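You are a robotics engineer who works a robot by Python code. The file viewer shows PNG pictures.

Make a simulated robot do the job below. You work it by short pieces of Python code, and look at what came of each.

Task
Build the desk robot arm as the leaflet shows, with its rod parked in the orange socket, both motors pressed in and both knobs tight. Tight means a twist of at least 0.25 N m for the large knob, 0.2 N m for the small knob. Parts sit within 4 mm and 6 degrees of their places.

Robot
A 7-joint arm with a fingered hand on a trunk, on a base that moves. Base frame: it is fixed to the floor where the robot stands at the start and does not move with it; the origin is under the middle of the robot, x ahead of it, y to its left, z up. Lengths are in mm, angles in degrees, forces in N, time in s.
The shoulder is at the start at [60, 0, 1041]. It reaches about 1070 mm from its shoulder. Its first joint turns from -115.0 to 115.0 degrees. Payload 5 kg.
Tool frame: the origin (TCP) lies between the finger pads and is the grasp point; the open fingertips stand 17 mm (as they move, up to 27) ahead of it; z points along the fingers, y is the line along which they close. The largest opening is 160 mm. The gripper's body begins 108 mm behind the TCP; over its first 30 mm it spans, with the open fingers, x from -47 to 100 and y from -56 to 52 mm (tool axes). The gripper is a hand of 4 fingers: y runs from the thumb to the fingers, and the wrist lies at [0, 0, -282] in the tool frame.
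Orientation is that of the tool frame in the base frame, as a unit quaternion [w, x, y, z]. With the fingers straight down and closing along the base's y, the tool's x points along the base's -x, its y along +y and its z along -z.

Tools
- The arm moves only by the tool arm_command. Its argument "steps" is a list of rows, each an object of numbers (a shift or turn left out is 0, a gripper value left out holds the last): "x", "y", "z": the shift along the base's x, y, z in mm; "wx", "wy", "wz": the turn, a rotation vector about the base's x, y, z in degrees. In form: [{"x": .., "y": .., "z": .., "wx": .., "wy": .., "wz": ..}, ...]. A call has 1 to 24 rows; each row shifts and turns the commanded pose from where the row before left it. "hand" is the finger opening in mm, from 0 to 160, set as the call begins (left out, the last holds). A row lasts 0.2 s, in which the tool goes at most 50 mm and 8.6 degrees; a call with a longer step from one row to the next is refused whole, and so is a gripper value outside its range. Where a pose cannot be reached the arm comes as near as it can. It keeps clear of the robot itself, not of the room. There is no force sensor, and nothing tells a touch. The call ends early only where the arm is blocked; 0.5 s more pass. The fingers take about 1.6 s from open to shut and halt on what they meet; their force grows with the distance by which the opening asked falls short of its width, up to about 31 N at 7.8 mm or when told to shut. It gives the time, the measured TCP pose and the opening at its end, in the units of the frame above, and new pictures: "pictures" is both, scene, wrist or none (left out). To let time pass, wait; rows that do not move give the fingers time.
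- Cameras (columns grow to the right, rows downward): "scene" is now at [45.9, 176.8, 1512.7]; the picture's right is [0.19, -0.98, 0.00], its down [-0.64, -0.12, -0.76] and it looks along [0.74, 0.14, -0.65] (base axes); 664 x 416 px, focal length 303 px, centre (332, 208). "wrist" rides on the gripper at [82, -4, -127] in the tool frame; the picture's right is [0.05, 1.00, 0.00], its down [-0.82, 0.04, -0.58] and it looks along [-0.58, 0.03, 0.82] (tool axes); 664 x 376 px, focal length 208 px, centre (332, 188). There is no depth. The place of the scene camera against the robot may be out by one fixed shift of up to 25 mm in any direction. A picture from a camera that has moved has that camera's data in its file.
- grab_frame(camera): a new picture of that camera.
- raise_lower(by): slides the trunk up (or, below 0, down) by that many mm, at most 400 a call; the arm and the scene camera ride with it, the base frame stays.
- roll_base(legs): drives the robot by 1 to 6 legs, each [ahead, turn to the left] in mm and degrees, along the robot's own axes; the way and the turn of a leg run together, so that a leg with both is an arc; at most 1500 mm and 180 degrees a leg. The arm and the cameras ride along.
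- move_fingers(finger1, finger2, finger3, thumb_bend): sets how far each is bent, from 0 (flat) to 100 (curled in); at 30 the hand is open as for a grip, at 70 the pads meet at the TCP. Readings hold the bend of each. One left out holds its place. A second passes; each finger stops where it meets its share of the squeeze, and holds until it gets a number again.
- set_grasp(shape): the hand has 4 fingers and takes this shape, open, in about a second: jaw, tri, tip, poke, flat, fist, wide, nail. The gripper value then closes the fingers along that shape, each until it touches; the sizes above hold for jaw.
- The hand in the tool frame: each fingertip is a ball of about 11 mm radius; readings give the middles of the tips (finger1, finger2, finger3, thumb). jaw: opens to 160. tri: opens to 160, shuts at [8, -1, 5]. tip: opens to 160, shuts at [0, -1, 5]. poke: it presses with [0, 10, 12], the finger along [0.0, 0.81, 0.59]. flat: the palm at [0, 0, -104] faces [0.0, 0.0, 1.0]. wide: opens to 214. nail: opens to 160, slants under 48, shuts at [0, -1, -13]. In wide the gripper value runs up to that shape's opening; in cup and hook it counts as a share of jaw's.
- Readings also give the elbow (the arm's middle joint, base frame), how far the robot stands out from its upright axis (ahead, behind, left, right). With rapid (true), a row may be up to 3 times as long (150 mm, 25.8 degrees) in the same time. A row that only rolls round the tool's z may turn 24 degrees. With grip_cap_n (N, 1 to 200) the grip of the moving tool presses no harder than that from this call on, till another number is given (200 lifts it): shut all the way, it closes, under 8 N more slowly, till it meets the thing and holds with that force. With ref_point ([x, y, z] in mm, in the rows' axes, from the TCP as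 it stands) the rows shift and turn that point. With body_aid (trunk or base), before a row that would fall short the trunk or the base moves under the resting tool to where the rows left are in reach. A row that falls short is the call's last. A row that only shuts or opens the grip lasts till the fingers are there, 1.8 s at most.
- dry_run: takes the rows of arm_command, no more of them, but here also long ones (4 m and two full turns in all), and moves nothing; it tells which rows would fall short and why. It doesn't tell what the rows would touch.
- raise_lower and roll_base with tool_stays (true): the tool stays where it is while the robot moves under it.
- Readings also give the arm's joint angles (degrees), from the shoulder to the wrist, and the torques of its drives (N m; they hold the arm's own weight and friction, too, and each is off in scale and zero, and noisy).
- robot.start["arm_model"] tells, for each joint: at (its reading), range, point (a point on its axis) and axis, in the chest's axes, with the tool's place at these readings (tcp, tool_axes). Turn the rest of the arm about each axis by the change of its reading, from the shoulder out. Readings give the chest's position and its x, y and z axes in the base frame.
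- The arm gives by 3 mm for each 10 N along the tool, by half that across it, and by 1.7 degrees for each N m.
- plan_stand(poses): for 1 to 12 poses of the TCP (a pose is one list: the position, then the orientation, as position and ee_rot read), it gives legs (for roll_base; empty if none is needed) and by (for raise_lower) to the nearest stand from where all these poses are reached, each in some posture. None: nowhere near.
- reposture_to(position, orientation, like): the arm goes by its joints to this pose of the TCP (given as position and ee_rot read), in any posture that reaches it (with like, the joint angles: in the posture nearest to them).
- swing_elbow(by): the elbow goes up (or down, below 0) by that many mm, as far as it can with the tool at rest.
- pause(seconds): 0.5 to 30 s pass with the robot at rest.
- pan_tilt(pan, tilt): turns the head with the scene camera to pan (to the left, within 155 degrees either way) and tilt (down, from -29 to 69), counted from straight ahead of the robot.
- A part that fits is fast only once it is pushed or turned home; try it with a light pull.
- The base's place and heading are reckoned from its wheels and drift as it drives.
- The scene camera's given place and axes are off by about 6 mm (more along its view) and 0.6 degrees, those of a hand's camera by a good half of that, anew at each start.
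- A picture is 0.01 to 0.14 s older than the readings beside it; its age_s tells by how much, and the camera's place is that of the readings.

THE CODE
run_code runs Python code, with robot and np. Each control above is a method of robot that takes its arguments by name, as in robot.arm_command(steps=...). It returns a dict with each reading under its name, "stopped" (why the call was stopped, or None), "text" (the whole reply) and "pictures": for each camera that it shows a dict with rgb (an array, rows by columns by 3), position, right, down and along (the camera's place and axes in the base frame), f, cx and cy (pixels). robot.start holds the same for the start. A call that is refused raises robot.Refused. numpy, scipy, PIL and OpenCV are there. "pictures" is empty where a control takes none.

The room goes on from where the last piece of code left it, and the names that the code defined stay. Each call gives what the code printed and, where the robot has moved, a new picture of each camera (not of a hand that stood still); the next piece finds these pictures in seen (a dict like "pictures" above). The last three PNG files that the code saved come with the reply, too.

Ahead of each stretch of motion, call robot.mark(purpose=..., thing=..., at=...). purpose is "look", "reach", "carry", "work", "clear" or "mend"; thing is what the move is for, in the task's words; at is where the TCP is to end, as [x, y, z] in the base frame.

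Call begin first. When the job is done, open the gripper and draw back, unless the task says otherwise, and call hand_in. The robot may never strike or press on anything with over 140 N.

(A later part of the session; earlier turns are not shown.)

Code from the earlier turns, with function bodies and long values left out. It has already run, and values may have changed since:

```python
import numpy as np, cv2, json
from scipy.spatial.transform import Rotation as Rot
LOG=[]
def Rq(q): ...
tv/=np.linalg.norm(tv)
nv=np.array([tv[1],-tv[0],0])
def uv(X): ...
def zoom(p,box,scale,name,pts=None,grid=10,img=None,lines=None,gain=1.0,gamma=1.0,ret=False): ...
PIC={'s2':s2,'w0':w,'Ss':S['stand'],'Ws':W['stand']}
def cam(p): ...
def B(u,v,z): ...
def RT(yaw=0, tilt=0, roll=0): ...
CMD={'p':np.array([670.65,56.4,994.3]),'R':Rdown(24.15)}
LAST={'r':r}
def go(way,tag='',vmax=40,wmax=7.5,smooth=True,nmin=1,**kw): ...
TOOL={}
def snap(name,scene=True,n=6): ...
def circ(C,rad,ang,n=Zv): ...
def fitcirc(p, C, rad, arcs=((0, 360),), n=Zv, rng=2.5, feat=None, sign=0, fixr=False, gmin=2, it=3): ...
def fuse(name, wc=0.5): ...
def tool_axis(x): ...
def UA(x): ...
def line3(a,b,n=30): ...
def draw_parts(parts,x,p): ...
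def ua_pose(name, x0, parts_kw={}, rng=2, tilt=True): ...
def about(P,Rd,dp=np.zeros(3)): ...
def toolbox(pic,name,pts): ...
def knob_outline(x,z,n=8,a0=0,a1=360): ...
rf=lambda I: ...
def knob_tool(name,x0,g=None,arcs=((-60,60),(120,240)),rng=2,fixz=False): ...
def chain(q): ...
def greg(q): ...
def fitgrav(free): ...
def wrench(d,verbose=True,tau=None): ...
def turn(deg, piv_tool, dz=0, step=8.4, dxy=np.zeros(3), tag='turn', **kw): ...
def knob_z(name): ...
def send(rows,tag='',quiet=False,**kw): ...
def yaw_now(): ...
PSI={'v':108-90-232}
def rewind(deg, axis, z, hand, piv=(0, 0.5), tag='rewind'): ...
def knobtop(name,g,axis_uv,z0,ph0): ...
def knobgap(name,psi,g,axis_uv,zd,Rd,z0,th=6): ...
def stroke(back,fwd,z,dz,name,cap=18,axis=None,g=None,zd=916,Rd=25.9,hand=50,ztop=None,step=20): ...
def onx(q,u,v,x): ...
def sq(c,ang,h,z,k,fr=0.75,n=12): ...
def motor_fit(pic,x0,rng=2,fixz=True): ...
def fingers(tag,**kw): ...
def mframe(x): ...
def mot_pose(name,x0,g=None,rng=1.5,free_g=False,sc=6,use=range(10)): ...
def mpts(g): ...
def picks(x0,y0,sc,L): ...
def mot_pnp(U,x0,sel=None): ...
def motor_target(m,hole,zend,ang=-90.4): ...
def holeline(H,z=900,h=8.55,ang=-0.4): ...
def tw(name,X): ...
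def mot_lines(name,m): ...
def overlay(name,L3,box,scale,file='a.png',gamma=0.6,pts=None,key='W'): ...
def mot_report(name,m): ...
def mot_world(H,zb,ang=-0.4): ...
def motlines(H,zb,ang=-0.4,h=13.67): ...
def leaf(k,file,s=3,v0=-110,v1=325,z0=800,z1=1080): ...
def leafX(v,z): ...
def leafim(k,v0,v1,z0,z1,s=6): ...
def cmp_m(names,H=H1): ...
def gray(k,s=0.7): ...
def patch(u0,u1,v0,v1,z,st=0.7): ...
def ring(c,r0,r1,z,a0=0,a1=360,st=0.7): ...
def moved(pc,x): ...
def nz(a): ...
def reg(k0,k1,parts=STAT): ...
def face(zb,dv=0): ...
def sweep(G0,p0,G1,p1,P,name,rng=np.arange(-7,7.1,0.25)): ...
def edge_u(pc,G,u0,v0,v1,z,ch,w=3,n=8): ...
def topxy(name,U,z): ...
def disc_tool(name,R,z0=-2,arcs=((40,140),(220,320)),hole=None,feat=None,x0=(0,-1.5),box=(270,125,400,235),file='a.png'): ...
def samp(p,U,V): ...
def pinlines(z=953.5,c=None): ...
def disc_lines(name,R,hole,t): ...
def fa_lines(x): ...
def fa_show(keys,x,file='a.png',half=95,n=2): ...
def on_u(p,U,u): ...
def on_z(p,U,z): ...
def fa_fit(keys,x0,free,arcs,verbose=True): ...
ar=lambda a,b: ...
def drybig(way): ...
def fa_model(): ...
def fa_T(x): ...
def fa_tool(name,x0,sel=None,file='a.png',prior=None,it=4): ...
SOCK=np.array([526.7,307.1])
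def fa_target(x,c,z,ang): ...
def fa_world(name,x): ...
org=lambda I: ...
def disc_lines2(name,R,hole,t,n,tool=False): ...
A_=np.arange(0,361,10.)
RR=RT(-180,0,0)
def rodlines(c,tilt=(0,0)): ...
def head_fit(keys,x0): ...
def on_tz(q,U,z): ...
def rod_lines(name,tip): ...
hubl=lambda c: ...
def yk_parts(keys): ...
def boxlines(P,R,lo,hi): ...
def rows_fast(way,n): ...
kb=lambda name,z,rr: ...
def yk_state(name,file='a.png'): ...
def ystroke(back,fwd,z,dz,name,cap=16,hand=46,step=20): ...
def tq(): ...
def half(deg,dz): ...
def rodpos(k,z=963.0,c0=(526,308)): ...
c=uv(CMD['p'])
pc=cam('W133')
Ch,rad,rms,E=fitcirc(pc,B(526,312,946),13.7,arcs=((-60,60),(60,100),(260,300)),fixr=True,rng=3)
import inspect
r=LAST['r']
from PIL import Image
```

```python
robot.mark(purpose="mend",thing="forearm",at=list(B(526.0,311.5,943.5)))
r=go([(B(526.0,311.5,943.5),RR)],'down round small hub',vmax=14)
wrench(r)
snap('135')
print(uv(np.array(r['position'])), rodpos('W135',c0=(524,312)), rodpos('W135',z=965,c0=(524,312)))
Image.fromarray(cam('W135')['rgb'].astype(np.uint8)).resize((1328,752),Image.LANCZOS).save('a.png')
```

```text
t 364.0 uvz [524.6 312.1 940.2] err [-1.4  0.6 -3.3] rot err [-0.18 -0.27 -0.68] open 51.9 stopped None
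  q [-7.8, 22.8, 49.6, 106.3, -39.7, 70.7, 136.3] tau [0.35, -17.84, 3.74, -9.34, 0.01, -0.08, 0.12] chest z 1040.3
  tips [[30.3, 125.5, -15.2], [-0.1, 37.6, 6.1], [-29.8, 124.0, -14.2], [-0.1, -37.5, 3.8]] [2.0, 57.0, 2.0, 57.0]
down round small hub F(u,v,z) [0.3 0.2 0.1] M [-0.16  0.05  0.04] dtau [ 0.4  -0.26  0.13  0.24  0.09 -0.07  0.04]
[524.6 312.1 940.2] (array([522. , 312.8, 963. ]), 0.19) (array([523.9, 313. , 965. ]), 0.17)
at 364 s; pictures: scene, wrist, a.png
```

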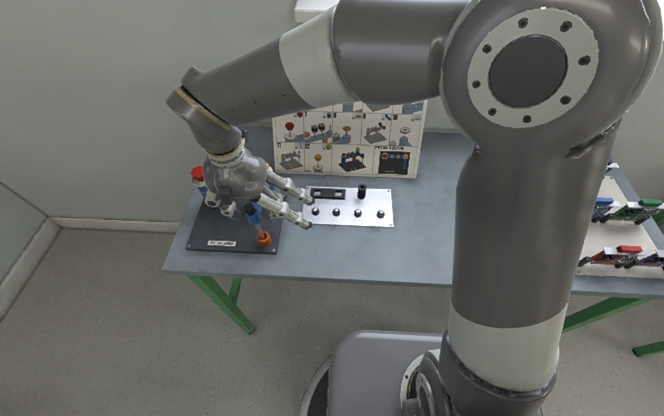

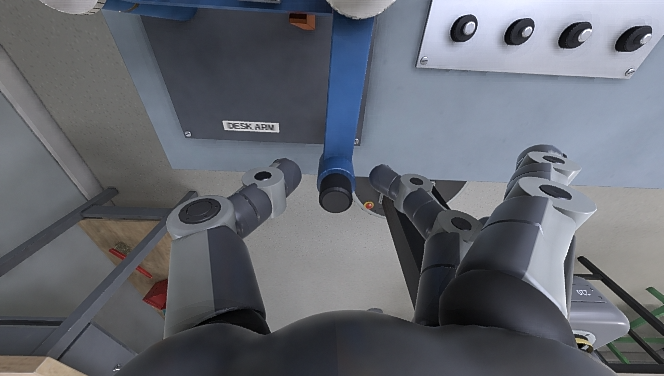

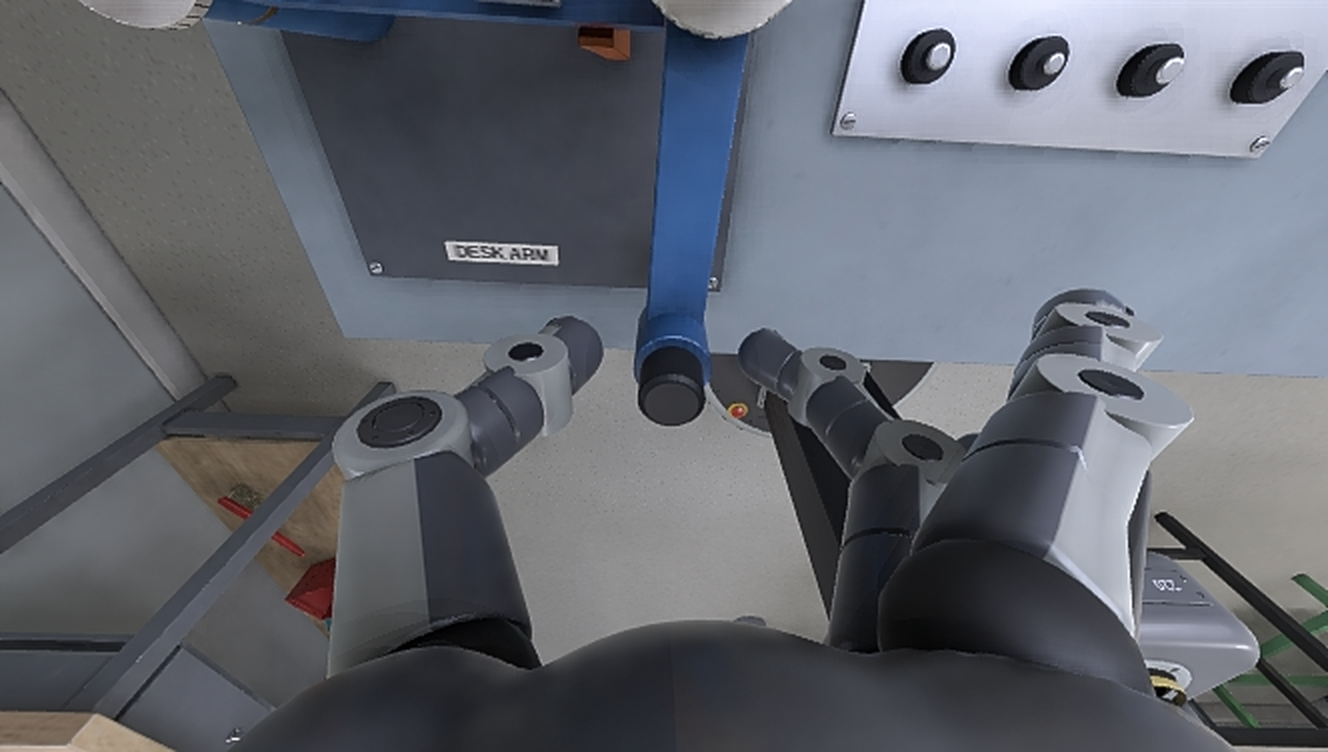

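```python
r=send([{} for _ in range(4)],'pinch small hub',hand=0,grip_cap_n=12)
wrench(r)
snap('136')
print(uv(np.array(r['position'])), rodpos('W136',c0=(524,312)), rodpos('W136',z=965,c0=(524,312)))
Image.fromarray(cam('W136')['rgb'].astype(np.uint8)).resize((1328,752),Image.LANCZOS).save('a.png')
```

```text
t 366.5 uvz [522.8 312.7 944.4] err [-3.2  1.2  0.9] rot err [-0.06 -0.25 -0.66] open 13.8 stopped None
  q [-7.8, 22.6, 49.7, 106.1, -39.6, 71.0, 136.1] tau [1.48, -14.59, 1.27, -6.66, -0.55, -0.1, 0.13] chest z 1040.3
  tips [[30.3, 125.5, -15.2], [-0.2, 26.7, 7.2], [-29.8, 124.0, -14.2], [-0.2, -16.9, 4.9]] [2.0, 62.0, 2.0, 69.0]
pinch small hub F(u,v,z) [-1.8  1.8  8.8] M [-0.14 -0.    0.05] dtau [ 1.53  2.93 -2.31  2.96 -0.47 -0.09  0.05]
[522.8 312.7 944.4] (array([525.6, 306.5, 963. ]), 0.14) (array([527.3, 306.7, 965. ]), 0.15)
at 367 s; pictures: scene, wrist, a.png
```

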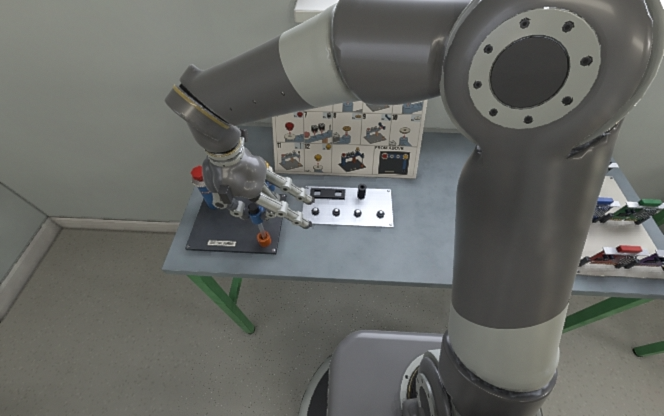

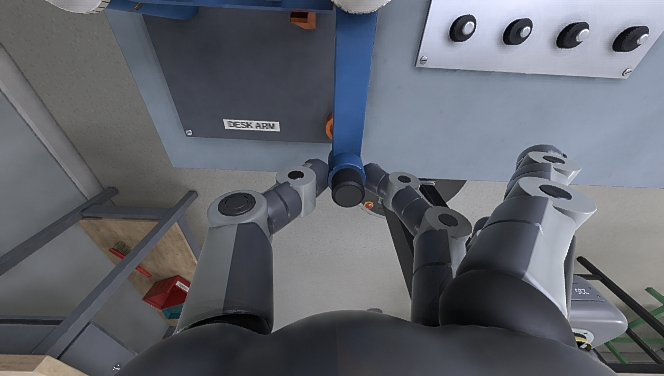

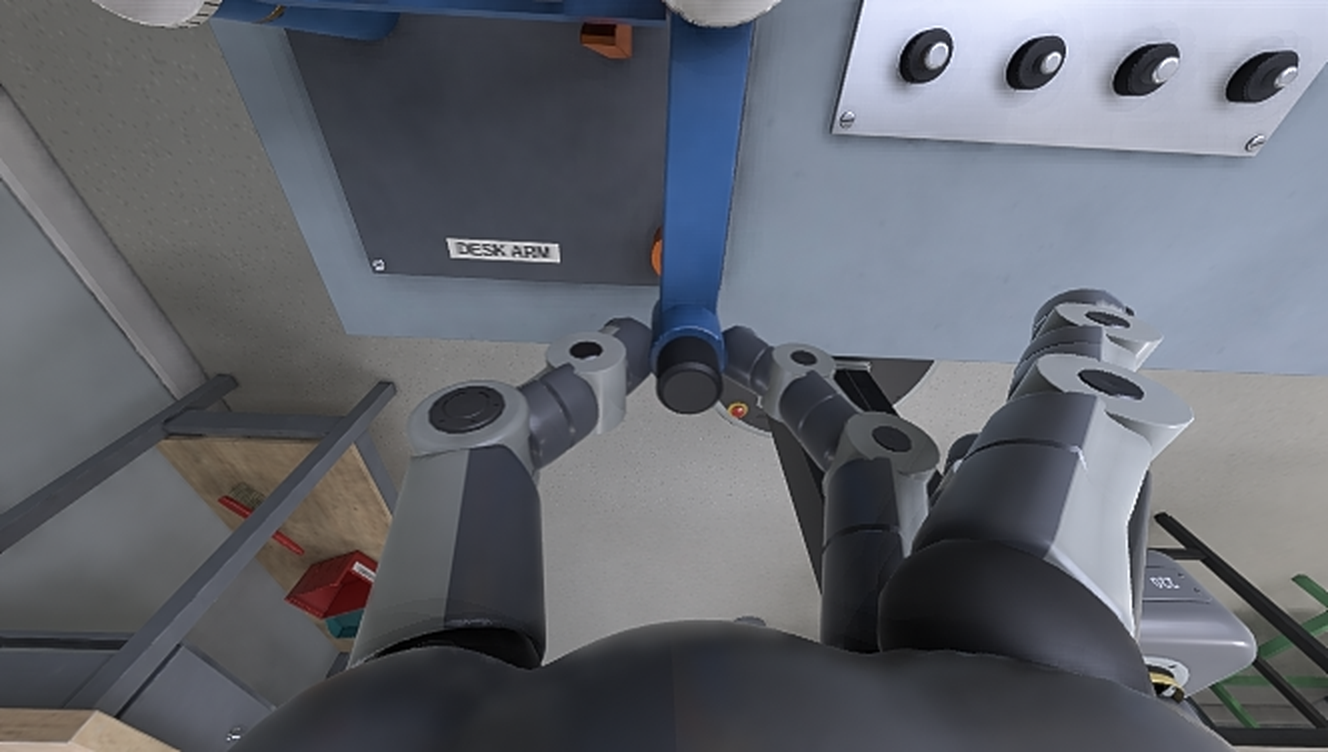

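```python
def crop(k,box,s):
    im=Image.fromarray(np.clip(cam(k)['rgb'],0,255).astype(np.uint8)).crop(box)
    return im.resize((im.width*s,im.height*s),Image.BICUBIC)
a=crop('W135',(40,0,440,230),3); b=crop('W136',(40,0,440,230),3)
W=Image.new('RGB',(a.width,a.height*2)); W.paste(a,(0,0)); W.paste(b,(0,a.height)); W.save('a.png')
a=crop('S135',(170,150,300,270),6); b=crop('S136',(170,150,300,270),6)
W=Image.new('RGB',(a.width*2,a.height)); W.paste(a,(0,0)); W.paste(b,(a.width,0)); W.save('b.png')
for k in ('W134','W135','W136'):
    c=cam(k); print(k,uv(np.array(c['position'])),np.round(c['along'],3))
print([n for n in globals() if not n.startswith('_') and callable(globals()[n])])
```

```text
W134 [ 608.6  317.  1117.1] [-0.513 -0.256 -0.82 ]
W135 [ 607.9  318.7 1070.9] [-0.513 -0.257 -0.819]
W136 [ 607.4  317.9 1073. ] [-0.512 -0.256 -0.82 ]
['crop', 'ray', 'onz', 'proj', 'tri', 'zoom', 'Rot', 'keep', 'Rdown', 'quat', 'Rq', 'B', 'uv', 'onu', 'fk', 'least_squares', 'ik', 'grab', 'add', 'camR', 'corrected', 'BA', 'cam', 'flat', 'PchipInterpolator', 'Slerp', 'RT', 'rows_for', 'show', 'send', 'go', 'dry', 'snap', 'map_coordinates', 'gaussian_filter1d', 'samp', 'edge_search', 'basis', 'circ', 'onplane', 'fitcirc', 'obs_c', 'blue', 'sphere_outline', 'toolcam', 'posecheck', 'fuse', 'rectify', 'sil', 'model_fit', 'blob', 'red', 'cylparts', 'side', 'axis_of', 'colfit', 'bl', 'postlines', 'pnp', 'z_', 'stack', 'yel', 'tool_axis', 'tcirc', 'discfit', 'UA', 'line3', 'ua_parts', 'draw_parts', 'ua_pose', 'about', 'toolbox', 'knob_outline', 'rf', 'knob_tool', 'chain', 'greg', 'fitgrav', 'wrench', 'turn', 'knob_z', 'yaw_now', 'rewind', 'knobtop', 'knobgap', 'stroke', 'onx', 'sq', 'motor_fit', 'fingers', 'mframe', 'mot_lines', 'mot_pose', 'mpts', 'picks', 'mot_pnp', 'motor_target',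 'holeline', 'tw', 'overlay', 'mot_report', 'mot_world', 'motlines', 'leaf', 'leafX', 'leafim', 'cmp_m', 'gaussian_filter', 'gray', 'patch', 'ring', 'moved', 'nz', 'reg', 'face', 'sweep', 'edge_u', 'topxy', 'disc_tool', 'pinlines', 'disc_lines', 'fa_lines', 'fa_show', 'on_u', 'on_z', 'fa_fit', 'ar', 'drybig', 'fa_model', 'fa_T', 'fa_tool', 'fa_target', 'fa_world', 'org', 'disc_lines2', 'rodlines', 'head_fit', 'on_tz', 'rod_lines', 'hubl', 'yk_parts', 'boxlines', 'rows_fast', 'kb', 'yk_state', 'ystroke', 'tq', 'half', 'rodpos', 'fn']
at 367 s; pictures: a.png, b.png
```

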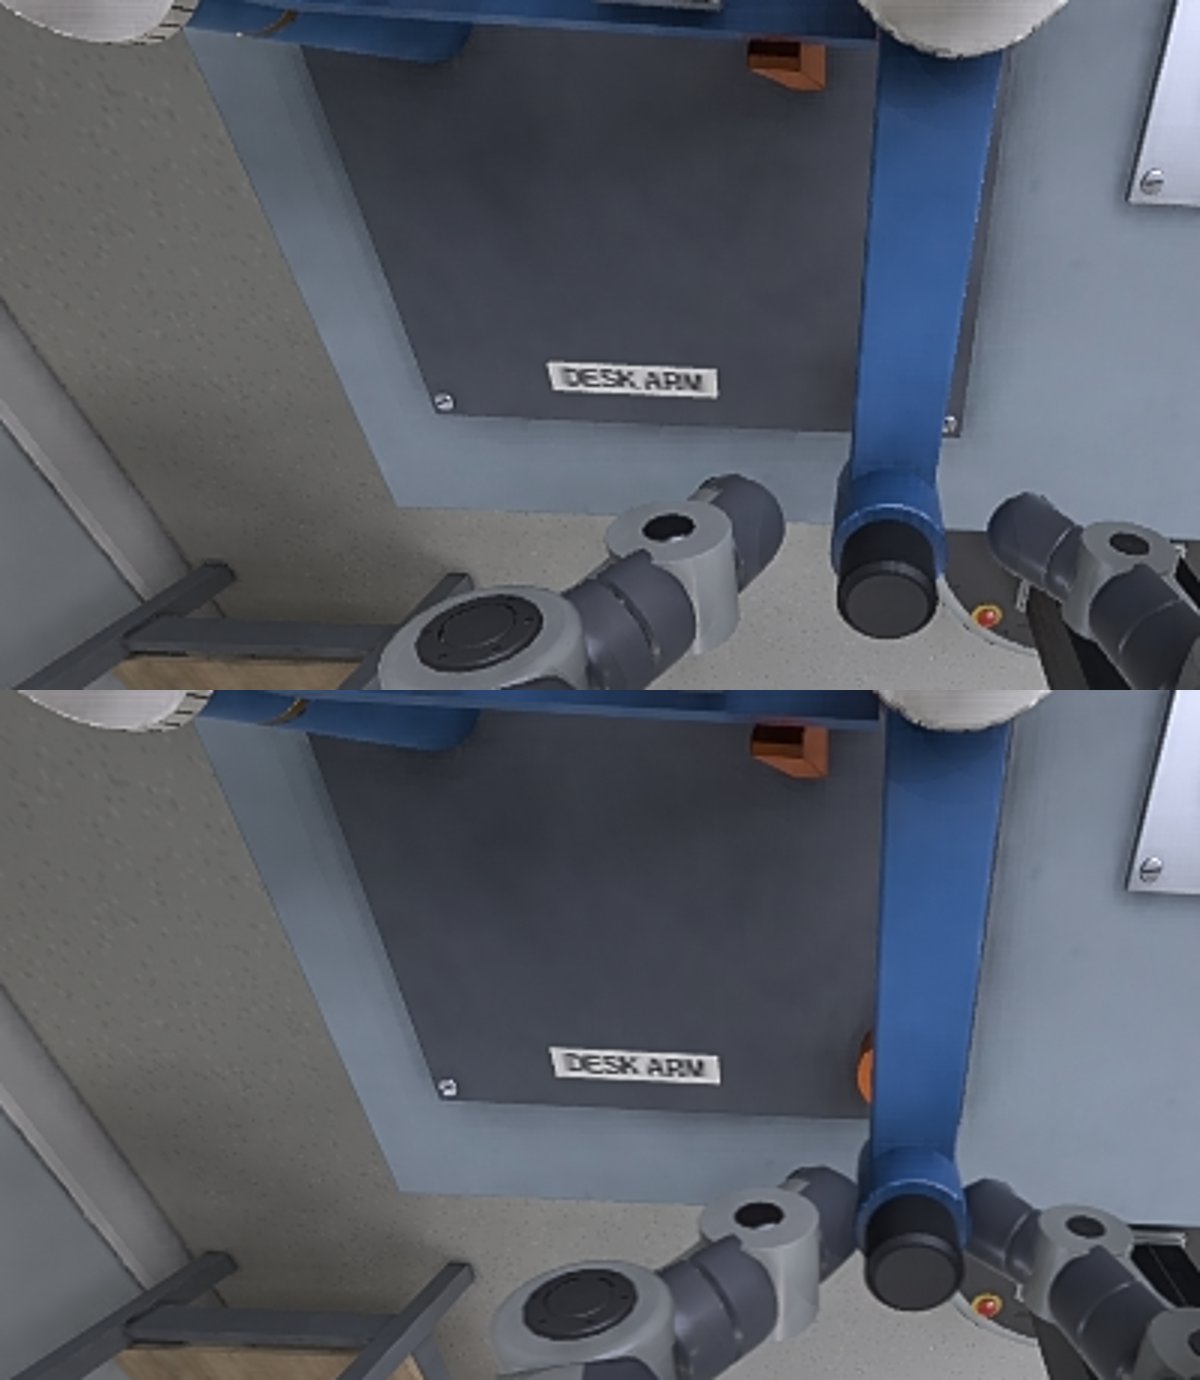

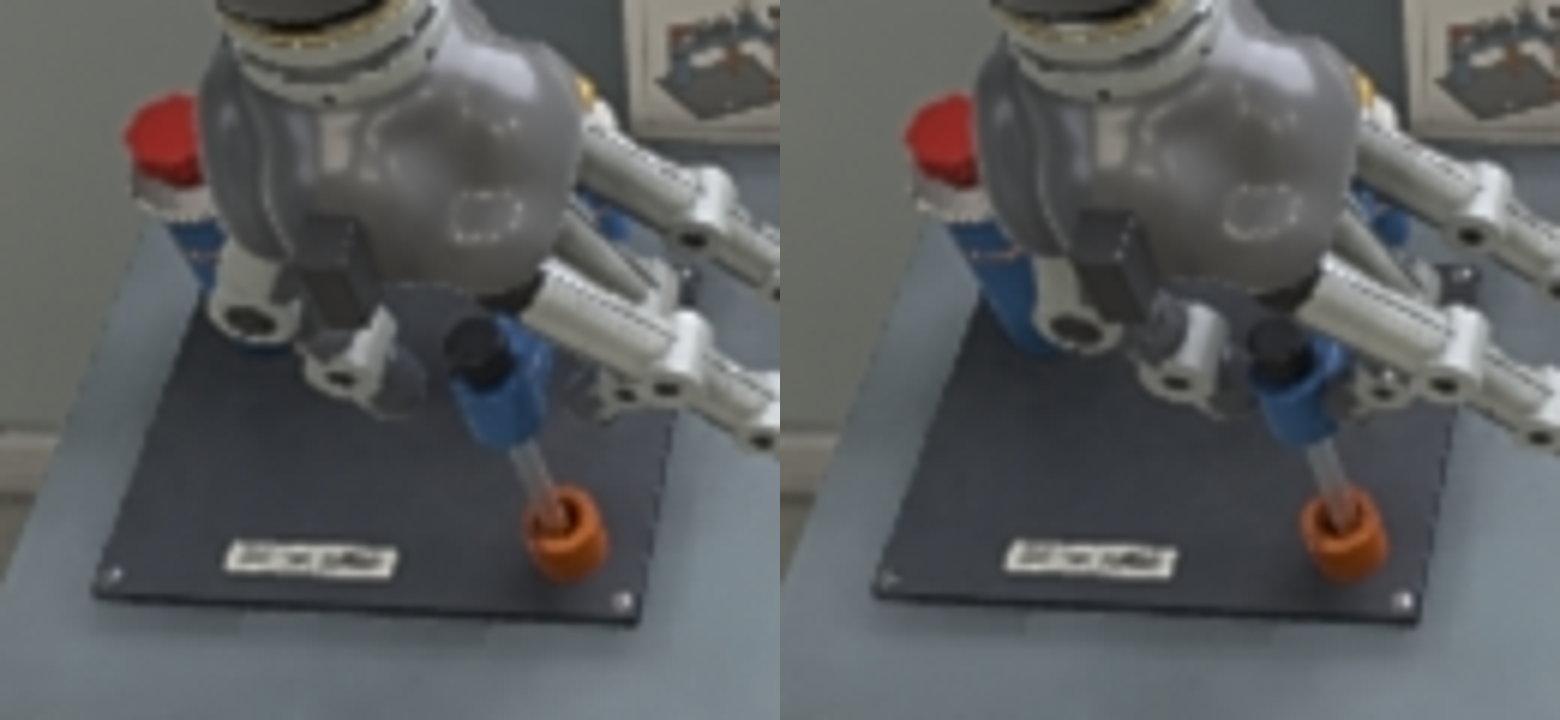

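```python
import cv2
def gr(k):
    return cam(k)['rgb'].astype(float)
def bp(k,px,z):
    c=cam(k); d=np.array(c['along'])+np.array(c['right'])*(px[0]-c['cx'])/c['f']+np.array(c['down'])*(px[1]-c['cy'])/c['f']
    o=np.array(c['position']); t=(z-o[2])/d[2]; return uv(o+t*d)
def ortho(k,z,u0,u1,v0,v1,s=4):
    c=cam(k); us=np.arange(u1,u0,-1/s); vs=np.arange(v1,v0,-1/s)
    U,V=np.meshgrid(us,vs,indexing='ij')
    X=B(0,0,z)[None,None]+U[...,None]*nv+V[...,None]*tv-np.array(c['position'])
    d=X@np.array(c['along']); x=c['cx']+c['f']*(X@np.array(c['right']))/d; y=c['cy']+c['f']*(X@np.array(c['down']))/d
    return cv2.remap(c['rgb'].astype(np.float32),(x-0.5).astype(np.float32),(y-0.5).astype(np.float32),cv2.INTER_CUBIC)
print(nv,tv,B(0,0,0))
ims=[ortho(k,806,480,680,270,520,3) for k in ('W134','W135','W136')]
Image.fromarray(np.clip(np.hstack(ims[1:]),0,255).astype(np.uint8)).save('a.png')
# shift of label/plate features between pictures
def shift(a,b):
    a=a.mean(2).astype(np.float32); b=b.mean(2).astype(np.float32)
    Wm=np.eye(2,3,dtype=np.float32)
    cc,Wm=cv2.findTransformECC(a,b,Wm,cv2.MOTION_TRANSLATION,(3,100,1e-5),None,5)
    return -Wm[1,2],-Wm[0,2],cc
for k in ('W135','W136'):
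    du,dv,cc=shift(ortho('W134',806,500,540,365,440,4),ortho(k,806,500,540,365,440,4)); print(k,'label du,dv',du/4,dv/4,cc)
    du,dv,cc=shift(ortho('W134',950,611,622,292,320,4),ortho(k,950,611,622,292,320,4)); print(k,'small disc du,dv',du/4,dv/4,cc)
ims=[ortho(k,950,500,640,270,500,3) for k in ('W134','W135','W136')]
Image.fromarray(np.clip(np.vstack(ims),0,255).astype(np.uint8)).save('b.png')
```

```text
[0.91032801 0.41388756 0.        ] [-0.41388756  0.91032801  0.        ] [0. 0. 0.]
W135 label du,dv 0.20551217 0.5398451 0.9770329397144163
W135 small disc du,dv -0.27660072 1.2102722 0.9576593011891056
W136 label du,dv 0.70175064 -0.47171578 0.9779831396414245
W136 small disc du,dv 1.4051313 0.8473027 0.9403699351022611
at 367 s; pictures: a.png, b.png
```

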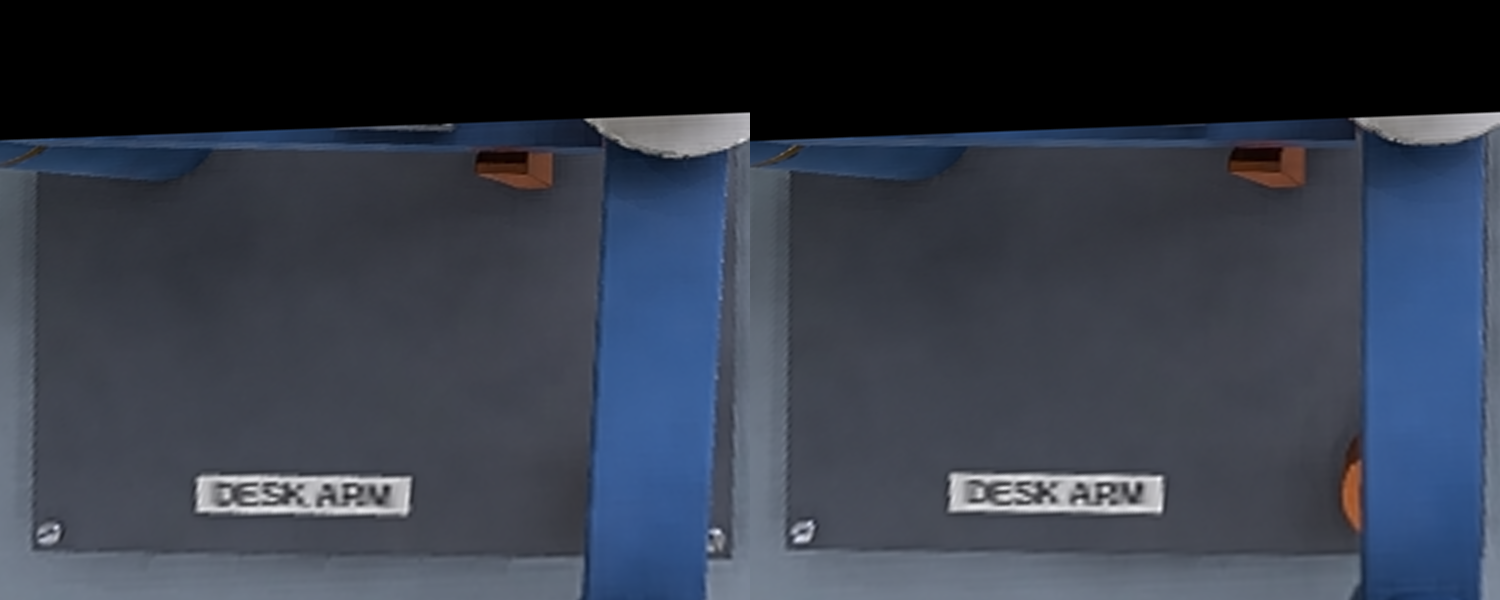

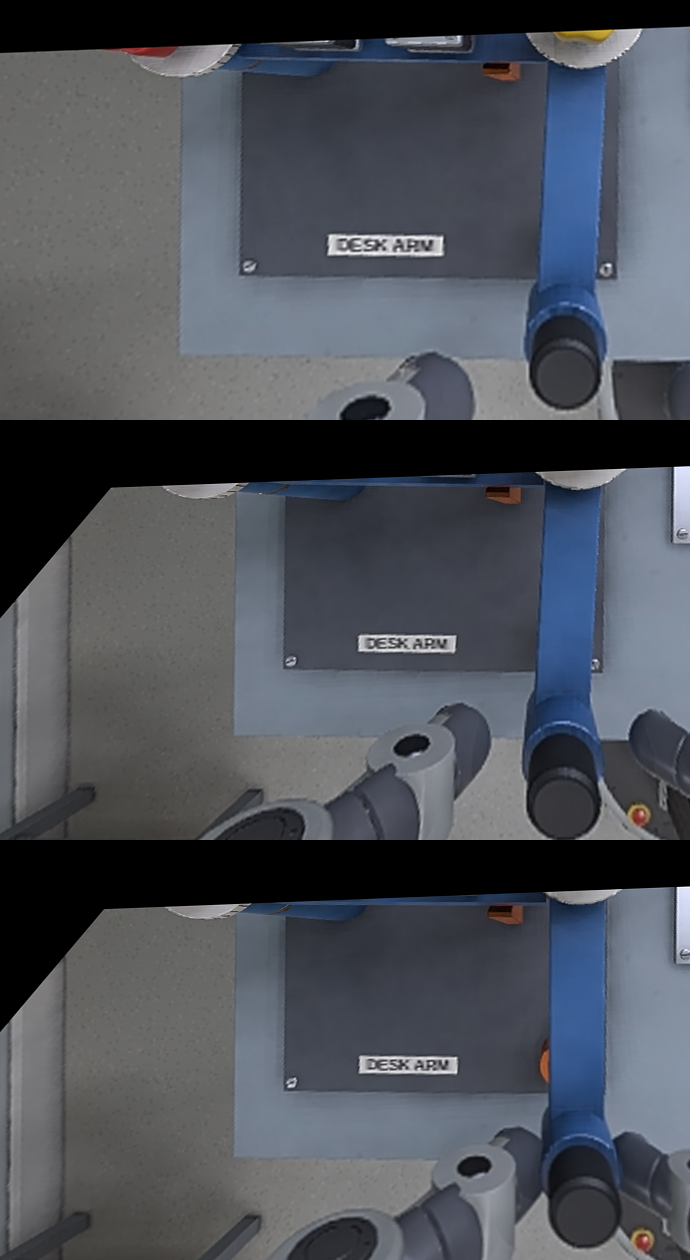

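```python
robot.mark(purpose="clear",thing="forearm",at=list(B(526.0,311.5,943.5)))
r=send([{} for _ in range(3)],'release small hub',hand=60,grip_cap_n=200)
wrench(r)
snap('137')
print(uv(np.array(r['position'])), rodpos('W137',c0=(524,308)), rodpos('W137',z=965,c0=(525,308)))
for k in ('W137',):
    du,dv,cc=shift(ortho('W134',806,500,540,365,440,4),ortho(k,806,500,540,365,440,4)); print(k,'label du,dv',du/4,dv/4,cc)
    du,dv,cc=shift(ortho('W134',950,611,622,292,320,4),ortho(k,950,611,622,292,320,4)); print(k,'small disc du,dv',du/4,dv/4,cc)
ims=[ortho(k,950,500,640,270,500,3) for k in ('W135','W136','W137')]
Image.fromarray(np.clip(np.vstack(ims),0,255).astype(np.uint8)).save('a.png')
a=crop('S136',(170,150,300,270),6); b=crop('S137',(170,150,300,270),6)
W=Image.new('RGB',(a.width*2,a.height)); W.paste(a,(0,0)); W.paste(b,(a.width,0)); W.save('b.png')
```

```text
t 368.5 uvz [523.6 312.  941.3] err [-2.4  0.5 -2.2] rot err [ 0.09  0.14 -0.66] open 59.1 stopped None
  q [-7.5, 22.7, 49.7, 106.4, -39.3, 70.4, 136.0] tau [-0.28, -17.3, 3.64, -9.69, -0.04, -0.01, 0.1] chest z 1040.3
  tips [[29.8, 120.8, -11.8], [-0.6, 39.9, 5.8], [-30.2, 119.8, -10.1], [0.0, -42.5, 3.9]] [4.0, 55.0, 5.0, 55.0]
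release small hub F(u,v,z) [-0.  -0.4  0.2] M [ 0.06 -0.02  0.02] dtau [-0.23  0.22  0.04 -0.1   0.04  0.01  0.02]
[523.6 312.  941.3] (array([524.4, 304.8, 963. ]), 0.19) (array([526.2, 305.1, 965. ]), 0.18)
W137 label du,dv 0.77084875 1.0799904 0.9777751822669378
W137 small disc du,dv 2.0933528 2.4739816 0.9056318908719675
at 368 s; pictures: scene, wrist, a.png, b.png
```

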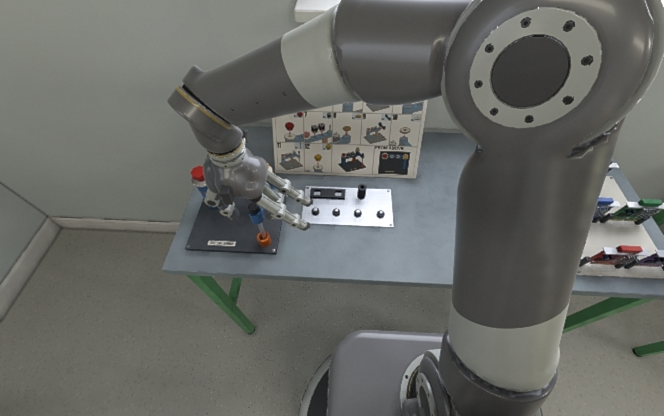

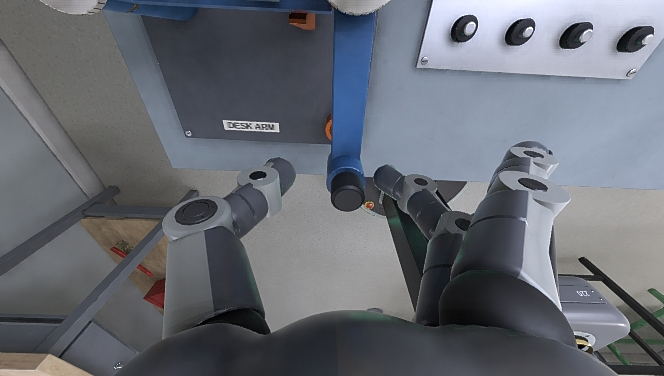

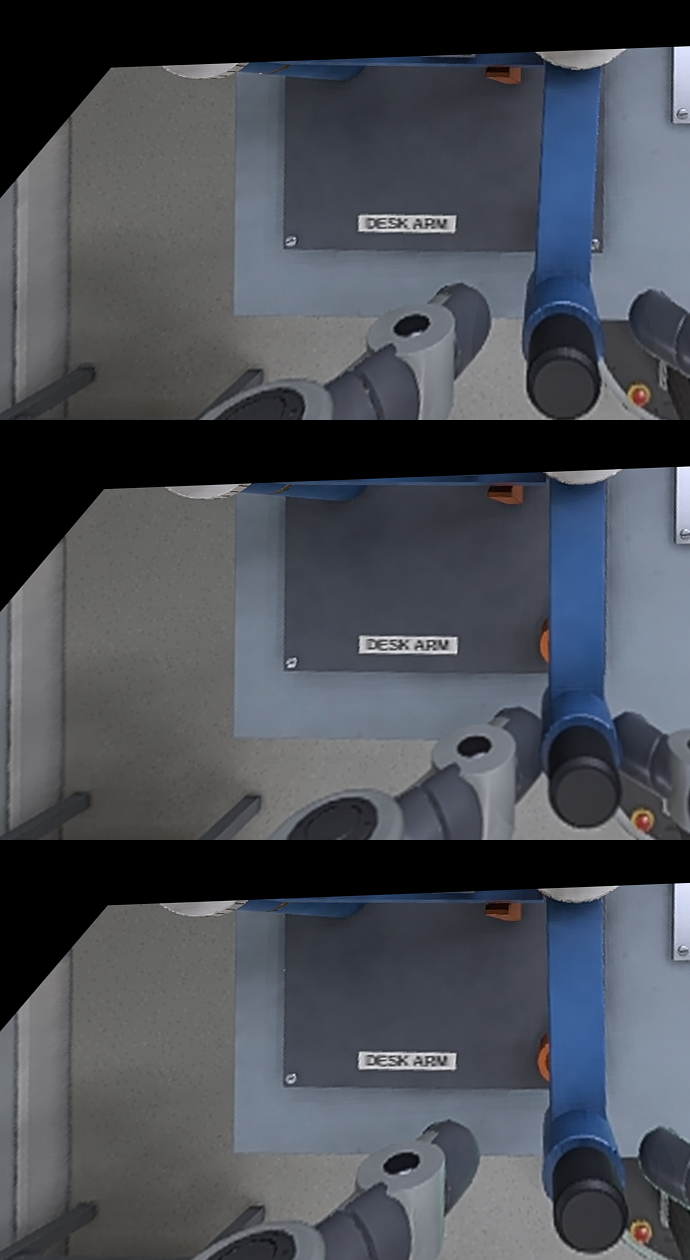

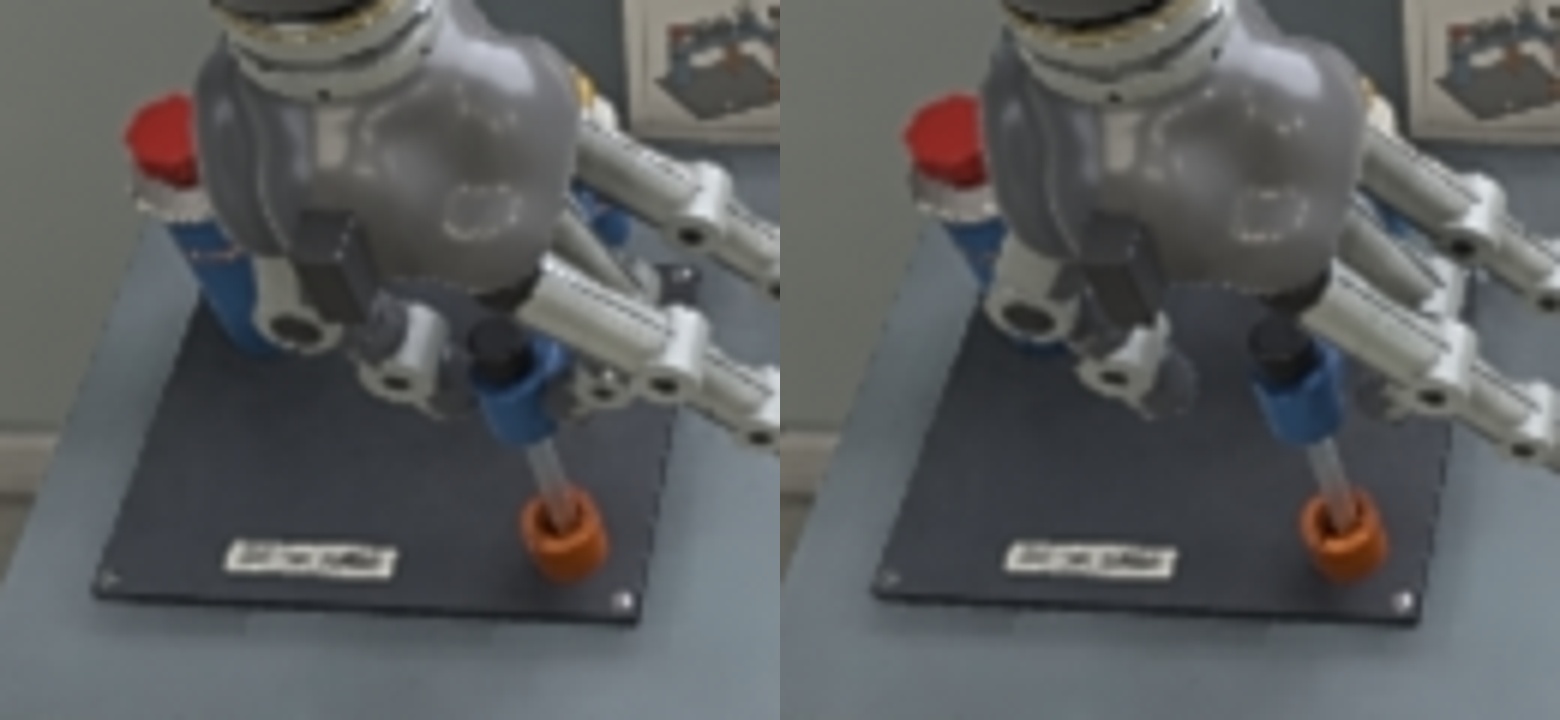

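```python
from scipy.optimize import least_squares as lsq
def camM(c): return np.array([c['right'],c['down'],c['along']],float)
def prj(o,M,c,X):
    d=(X-o)@M.T; return np.c_[c['cx']+c['f']*d[:,0]/d[:,2], c['cy']+c['f']*d[:,1]/d[:,2]]
def relpose(k0,k1,pts):
    c0,c1=cam(k0),cam(k1)
    o0=np.array(c0['position']);M0=camM(c0);o1=np.array(c1['position']);M1=camM(c1)
    X=[];P=[]
    for (px,py,z) in pts:
        d=M0.T@np.array([(px-c0['cx'])/c0['f'],(py-c0['cy'])/c0['f'],1]); Xw=o0+d*(z-o0[2])/d[2]
        U=uv(Xw); h=14 if z>500 else 70; s=3 if z>500 else 0.5
        a=ortho(k0,z,U[0]-h,U[0]+h,U[1]-h,U[1]+h,s); b=ortho(k1,z,U[0]-h,U[0]+h,U[1]-h,U[1]+h,s)
        try: du,dv,cc=shift(a,b)
        except Exception as e: continue
        if cc<0.9: continue
        X1=B(U[0]+du/s,U[1]+dv/s,z)
        X.append(Xw);P.append(prj(o1,M1,c1,X1[None])[0])
    X=np.array(X);P=np.array(P)
    def f(x):
        M=M1@Rot.from_rotvec(np.radians(x[3:])).as_matrix().T
        return np.r_[(prj(o1+x[:3],M,c1,X)-P).ravel()/0.15, x[:3]/1.0, x[3:]/0.4]
    s_=lsq(f,np.zeros(6),loss='soft_l1'); x=s_.x
    print(k0,k1,len(X),'corr',np.round(uv(x[:3]),2),np.round(x[3:],2),'rms px',np.round(np.sqrt(np.mean((f(x)[:-6]*0.15)**2)),2))
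    return o1+x[:3],M1@Rot.from_rotvec(np.radians(x[3:])).as_matrix().T
pts=[(188,134,806),(232,126,806),(272,128,806),(424,60,804),(464,27,812),(519,31,812),(574,35,812),(630,39,812),(628,72,804),(172,165,800.5),(300,24,806)]
for k in ('W136','W137'):
    o,M=relpose('W135',k,pts)
    c=cam(k); C,_=rodpos(k,z=965,c0=(525,307))
    px=prj(np.array(c['position']),camM(c),c,B(*C)[None])[0]
    d=M.T@np.array([(px[0]-c['cx'])/c['f'],(px[1]-c['cy'])/c['f'],1]); print(k,'head in W135 frame',uv(o+d*(965-o[2])/d[2]),'raw',C)
print('W135',rodpos('W135',z=965,c0=(524,312)),'W134',rodpos('W134',z=965,c0=(524,312)),'W133',rodpos('W133',z=965,c0=(524,312)))
c=cam('S137'); print(uv(np.array(c['position'])))
Image.fromarray(np.clip(np.hstack([ortho(k,835.5,500,555,280,335,9) for k in ('S135','S137','W137')]),0,255).astype(np.uint8)).save('a.png')
Image.fromarray(np.clip(np.hstack([ortho(k,965,500,555,280,335,9) for k in ('S135','S137','W137')]),0,255).astype(np.uint8)).save('b.png')
```

```text
W135 W136 10 corr [-0.6  0.9  0.9] [-0.02 -0.05 -0.04] rms px 0.15
W136 head in W135 frame [526.  307.5 965. ] raw [527.2 306.7 965. ]
W135 W137 11 corr [ 0.  -0.7 -0.4] [-0.07  0.15 -0.05] rms px 0.12
W137 head in W135 frame [526.  304.5 965. ] raw [526.2 305.1 965. ]
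W135 (array([523.9, 313. , 965. ]), 0.17) W134 (array([523.5, 312.1, 965. ]), 0.18) W133 (array([524.5, 312. , 965. ]), 0.16)
[ 162.3  116.5 1493.8]
at 368 s; pictures: a.png, b.png
```

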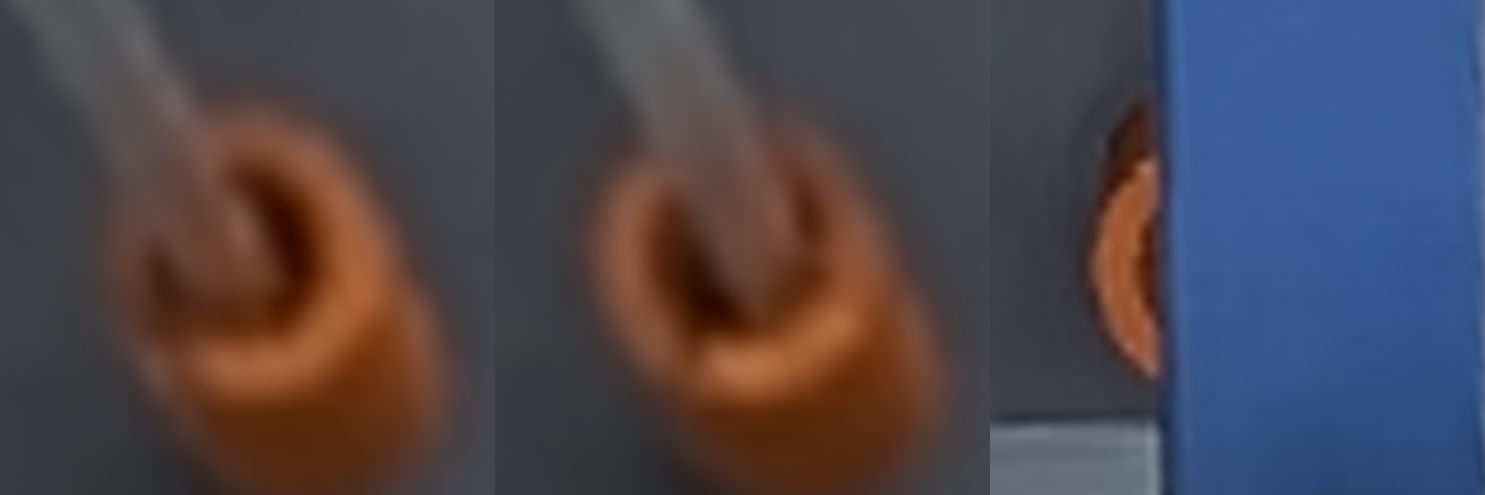

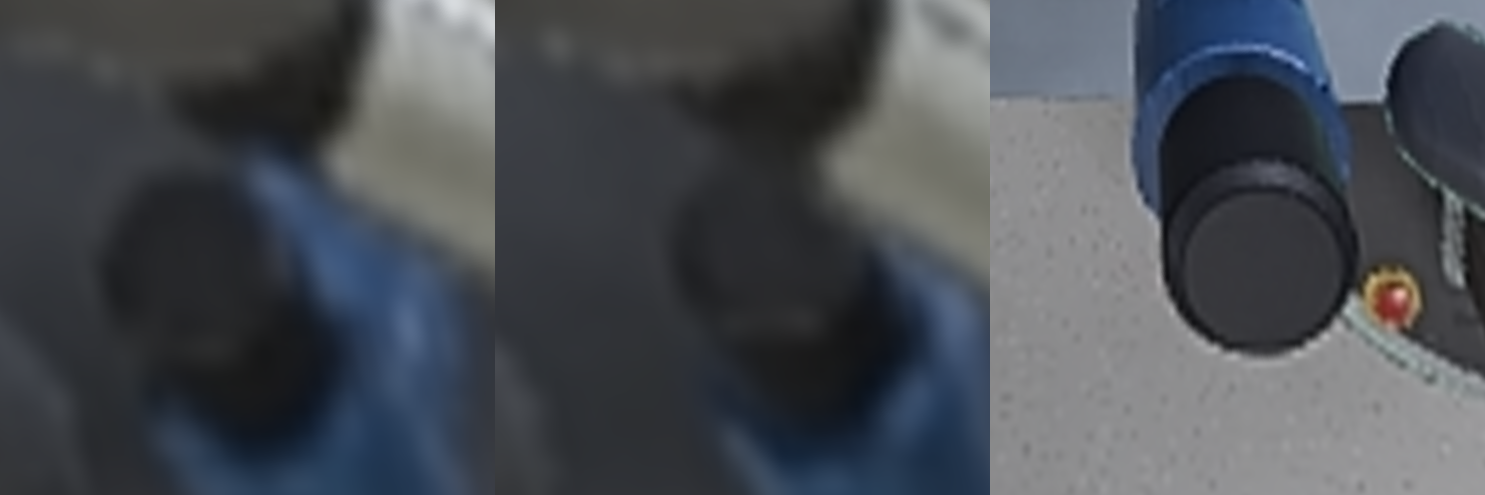

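```python
for i,d in enumerate(LOG[-34:]):
    try:
        R_=Rq(d['ee_rot']); x=R_.apply([1,0,0]); psi=np.degrees(np.arctan2(x@tv,x@nv))
        xc=d['cmd'][1].apply([1,0,0]); psic=np.degrees(np.arctan2(xc@tv,xc@nv))
        print(round(d['time_s'],1),d.get('tag'),'yaw',round(psi,1),'cmd',round(psic,1),'open',d['opening'],'tau7',d['joint torques'][6],'uvz',np.round(uv(np.array(d['position'])),1))
    except Exception as e: print(i,e,type(d))
print([k for k in PIC.keys()][-40:])
```

```text
295.6 at yellow yaw -167.4 cmd -167.3 open 49.6 tau7 0.14 uvz [ 826.7 -466.2  821.7]
297.7 grip yellow yaw -167.3 cmd -167.3 open 28.1 tau7 0.1 uvz [ 825.3 -465.1  821.3]
299.2 lift yellow yaw -167.3 cmd -167.3 open 28.1 tau7 -0.03 uvz [ 821.4 -458.7  856.6]
304.3 yellow over pin yaw -128.3 cmd -128.0 open 28.0 tau7 0.17 uvz [641.6 305.6 983. ]
305.5 yellow on thread yaw -128.3 cmd -128.0 open 28.1 tau7 0.08 uvz [639.  304.3 972.8]
309.3 yellow turn1 yaw -32.2 cmd -32.0 open 28.8 tau7 0.14 uvz [641.9 304.8 973.2]
309.9 yellow turn1b yaw -41.4 cmd -41.0 open 28.8 tau7 0.09 uvz [641.8 304.9 973.1]
311.4 rewind open yaw -41.2 cmd -41.0 open 50.7 tau7 0.1 uvz [640.2 304.9 971.1]
314.3 rewind yaw -130.9 cmd -131.0 open 50.8 tau7 0.06 uvz [639.7 305.2 972.2]
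316.4 grip knob yaw -131.3 cmd -131.0 open 28.2 tau7 0.06 uvz [639.8 305.3 971.7]
319.6 knob turn yaw -41.7 cmd -41.0 open 27.7 tau7 0.0 uvz [641.4 306.  970.6]
321.1 rewind open yaw -41.4 cmd -41.0 open 48.0 tau7 0.15 uvz [639.7 304.4 970.7]
324.1 rewind yaw -130.9 cmd -131.0 open 47.7 tau7 0.09 uvz [639.5 306.1 971. ]
325.9 grip knob yaw -131.3 cmd -131.0 open 26.7 tau7 0.05 uvz [640.7 305.7 971.3]
329.4 knob turn yaw -41.6 cmd -41.0 open 25.3 tau7 0.11 uvz [641.6 306.  969.9]
330.9 rewind open yaw -41.5 cmd -41.0 open 48.0 tau7 0.07 uvz [641.5 306.1 969.7]
333.8 rewind yaw -130.9 cmd -131.0 open 48.1 tau7 0.15 uvz [640.8 306.7 969.7]
336.4 grip knob yaw -131.3 cmd -131.0 open 25.5 tau7 0.04 uvz [641.4 306.  969.1]
339.7 knob turn yaw -41.7 cmd -41.0 open 24.9 tau7 0.1 uvz [640.6 305.6 969. ]
341.2 rewind open yaw -41.4 cmd -41.0 open 48.5 tau7 0.06 uvz [640.3 305.4 969.2]
343.8 rewind yaw -164.9 cmd -165.0 open 48.6 tau7 0.05 uvz [640.1 305.2 969.5]
345.6 grip knob yaw -165.3 cmd -165.0 open 28.1 tau7 0.05 uvz [638.9 305.5 967.7]
347.3 knob turn yaw 76.1 cmd 77.0 open 27.9 tau7 0.1 uvz [640.5 306.3 968.8]
348.9 knob turn yaw -41.9 cmd -41.0 open 28.0 tau7 0.13 uvz [639.3 305.3 968. ]
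350.4 rewind open yaw -41.4 cmd -41.0 open 48.9 tau7 0.11 uvz [639.4 305.6 967.9]
353.5 rewind yaw -130.5 cmd -130.0 open 48.9 tau7 0.12 uvz [639.4 305.3 967.4]
355.2 grip knob yaw -130.4 cmd -130.0 open 28.0 tau7 0.01 uvz [639.3 305.2 967.3]
357.0 knob turn yaw 94.4 cmd 95.0 open 27.6 tau7 0.17 uvz [641.4 306.3 967.9]
358.8 knob turn yaw -40.8 cmd -41.0 open 26.4 tau7 0.56 uvz [638.6 304.  967.1]
360.5 release yellow yaw -41.4 cmd -41.0 open 51.9 tau7 0.07 uvz [639.6 305.5 967.6]
362.6 over small hub yaw -0.5 cmd 0.0 open 51.9 tau7 0.14 uvz [524.6 311.8 986.8]
364.0 down round small hub yaw -0.7 cmd 0.0 open 51.9 tau7 0.12 uvz [524.6 312.1 940.2]
366.5 pinch small hub yaw -0.7 cmd 0.0 open 13.8 tau7 0.13 uvz [522.8 312.7 944.4]
368.5 release small hub yaw -0.7 cmd 0.0 open 59.1 tau7 0.1 uvz [523.6 312.  941.3]
['S112', 'W113', 'S113', 'W114', 'S114', 'W115', 'S115', 'W116', 'S116', 'W117', 'S117', 'W118', 'S118', 'W119', 'S119', 'W120', 'W121', 'W122', 'S122', 'W123', 'W124', 'W125', 'W126', 'W127', 'W128', 'W129', 'W130', 'W131', 'W132', 'S132', 'W133', 'S133', 'W134', 'S134', 'W135', 'S135', 'W136', 'S136', 'W137', 'S137']
at 368 s; pictures: none, as the robot has not moved
```

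```python
for i,d in enumerate(LOG):
    t=d.get('tag') or ''
    if d['time_s']<200 and ('knob' in t or 'turn' in t or 'tight' in t or 'red' in t):
        R_=Rq(d['ee_rot']); x=R_.apply([1,0,0]); psi=np.degrees(np.arctan2(x@tv,x@nv))
        xc=d['cmd'][1].apply([1,0,0]); psic=np.degrees(np.arctan2(xc@tv,xc@nv))
        print(round(d['time_s'],1),t,'yaw',round(psi,1),'cmd',round(psic,1),'open',d['opening'],'tau7',d['joint torques'][6],'uvz',np.round(uv(np.array(d['position'])),1))
ims=[]
for k in ('W129','W130','W131','W132','W133','W134'):
    c=cam(k); print(k,np.round(uv(np.array(c['position'])),1))
    ims.append(ortho(k,968,615,667,280,332,8))
Image.fromarray(np.clip(np.vstack([np.hstack(ims[:3]),np.hstack(ims[3:])]),0,255).astype(np.uint8)).save('a.png')
```

```text
92.6 over red yaw -112.3 cmd -112.5 open 52.7 tau7 0.17 uvz [497.3 102.6 865.8]
93.7 at red yaw -112.5 cmd -112.5 open 52.6 tau7 0.06 uvz [497.  105.4 821. ]
96.1 grip red yaw -112.5 cmd -112.5 open 34.4 tau7 0.05 uvz [497.2 105.2 821.3]
97.4 lift red yaw -112.5 cmd -112.5 open 34.5 tau7 0.18 uvz [498.2 105.4 856.5]
100.5 red over post yaw -72.4 cmd -72.0 open 33.4 tau7 0.12 uvz [642.7 467.7 954.4]
101.8 red on thread yaw -72.2 cmd -72.0 open 33.5 tau7 0.07 uvz [643.  469.  944.3]
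104.5 red turn1 yaw -162.4 cmd -162.0 open 33.2 tau7 0.12 uvz [646.2 466.  943.7]
107.4 red turn2 yaw -34.1 cmd -34.0 open 33.1 tau7 0.11 uvz [640.4 468.8 942.4]
114.1 grip red yaw -68.0 cmd -68.0 open 34.8 tau7 0.1 uvz [642.8 466.2 941.3]
118.0 red turn3 yaw -46.4 cmd -46.0 open 33.7 tau7 0.07 uvz [641.8 467.9 940.5]
125.0 grip knob yaw -68.2 cmd -68.0 open 32.6 tau7 -0.02 uvz [642.2 466.8 940.9]
128.9 knob turn yaw -42.3 cmd -42.0 open 32.1 tau7 0.12 uvz [643.6 466.5 940.4]
135.8 grip knob yaw -68.1 cmd -68.0 open 34.1 tau7 0.07 uvz [641.9 465.4 939.6]
139.7 knob turn yaw -42.3 cmd -42.0 open 32.7 tau7 0.03 uvz [643.3 466.6 938.5]
146.3 grip knob yaw -68.1 cmd -68.0 open 31.1 tau7 0.0 uvz [642.9 466.6 938.6]
148.8 knob turn yaw 125.3 cmd 125.0 open 30.9 tau7 0.44 uvz [641.2 466.  936.8]
150.0 knob tighten yaw 119.8 cmd 119.0 open 30.5 tau7 0.47 uvz [641.1 465.8 936.6]
151.1 knob tighten yaw 99.8 cmd 99.0 open 30.5 tau7 0.57 uvz [641.1 465.9 936.7]
152.6 release red yaw 99.1 cmd 99.0 open 53.7 tau7 0.06 uvz [642.6 464.9 938.3]
153.7 clear red yaw 96.2 cmd 96.0 open 53.5 tau7 0.06 uvz [620.1 452.8 990.9]
W129 [ 706.7  253.2 1097. ]
W130 [ 629.1  390.3 1096.8]
W131 [ 708.5  254.7 1096.3]
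W132 [ 708.   254.7 1096.5]
W133 [ 608.9  317.  1116.8]
W134 [ 608.6  317.  1117.1]
at 368 s; pictures: a.png
```

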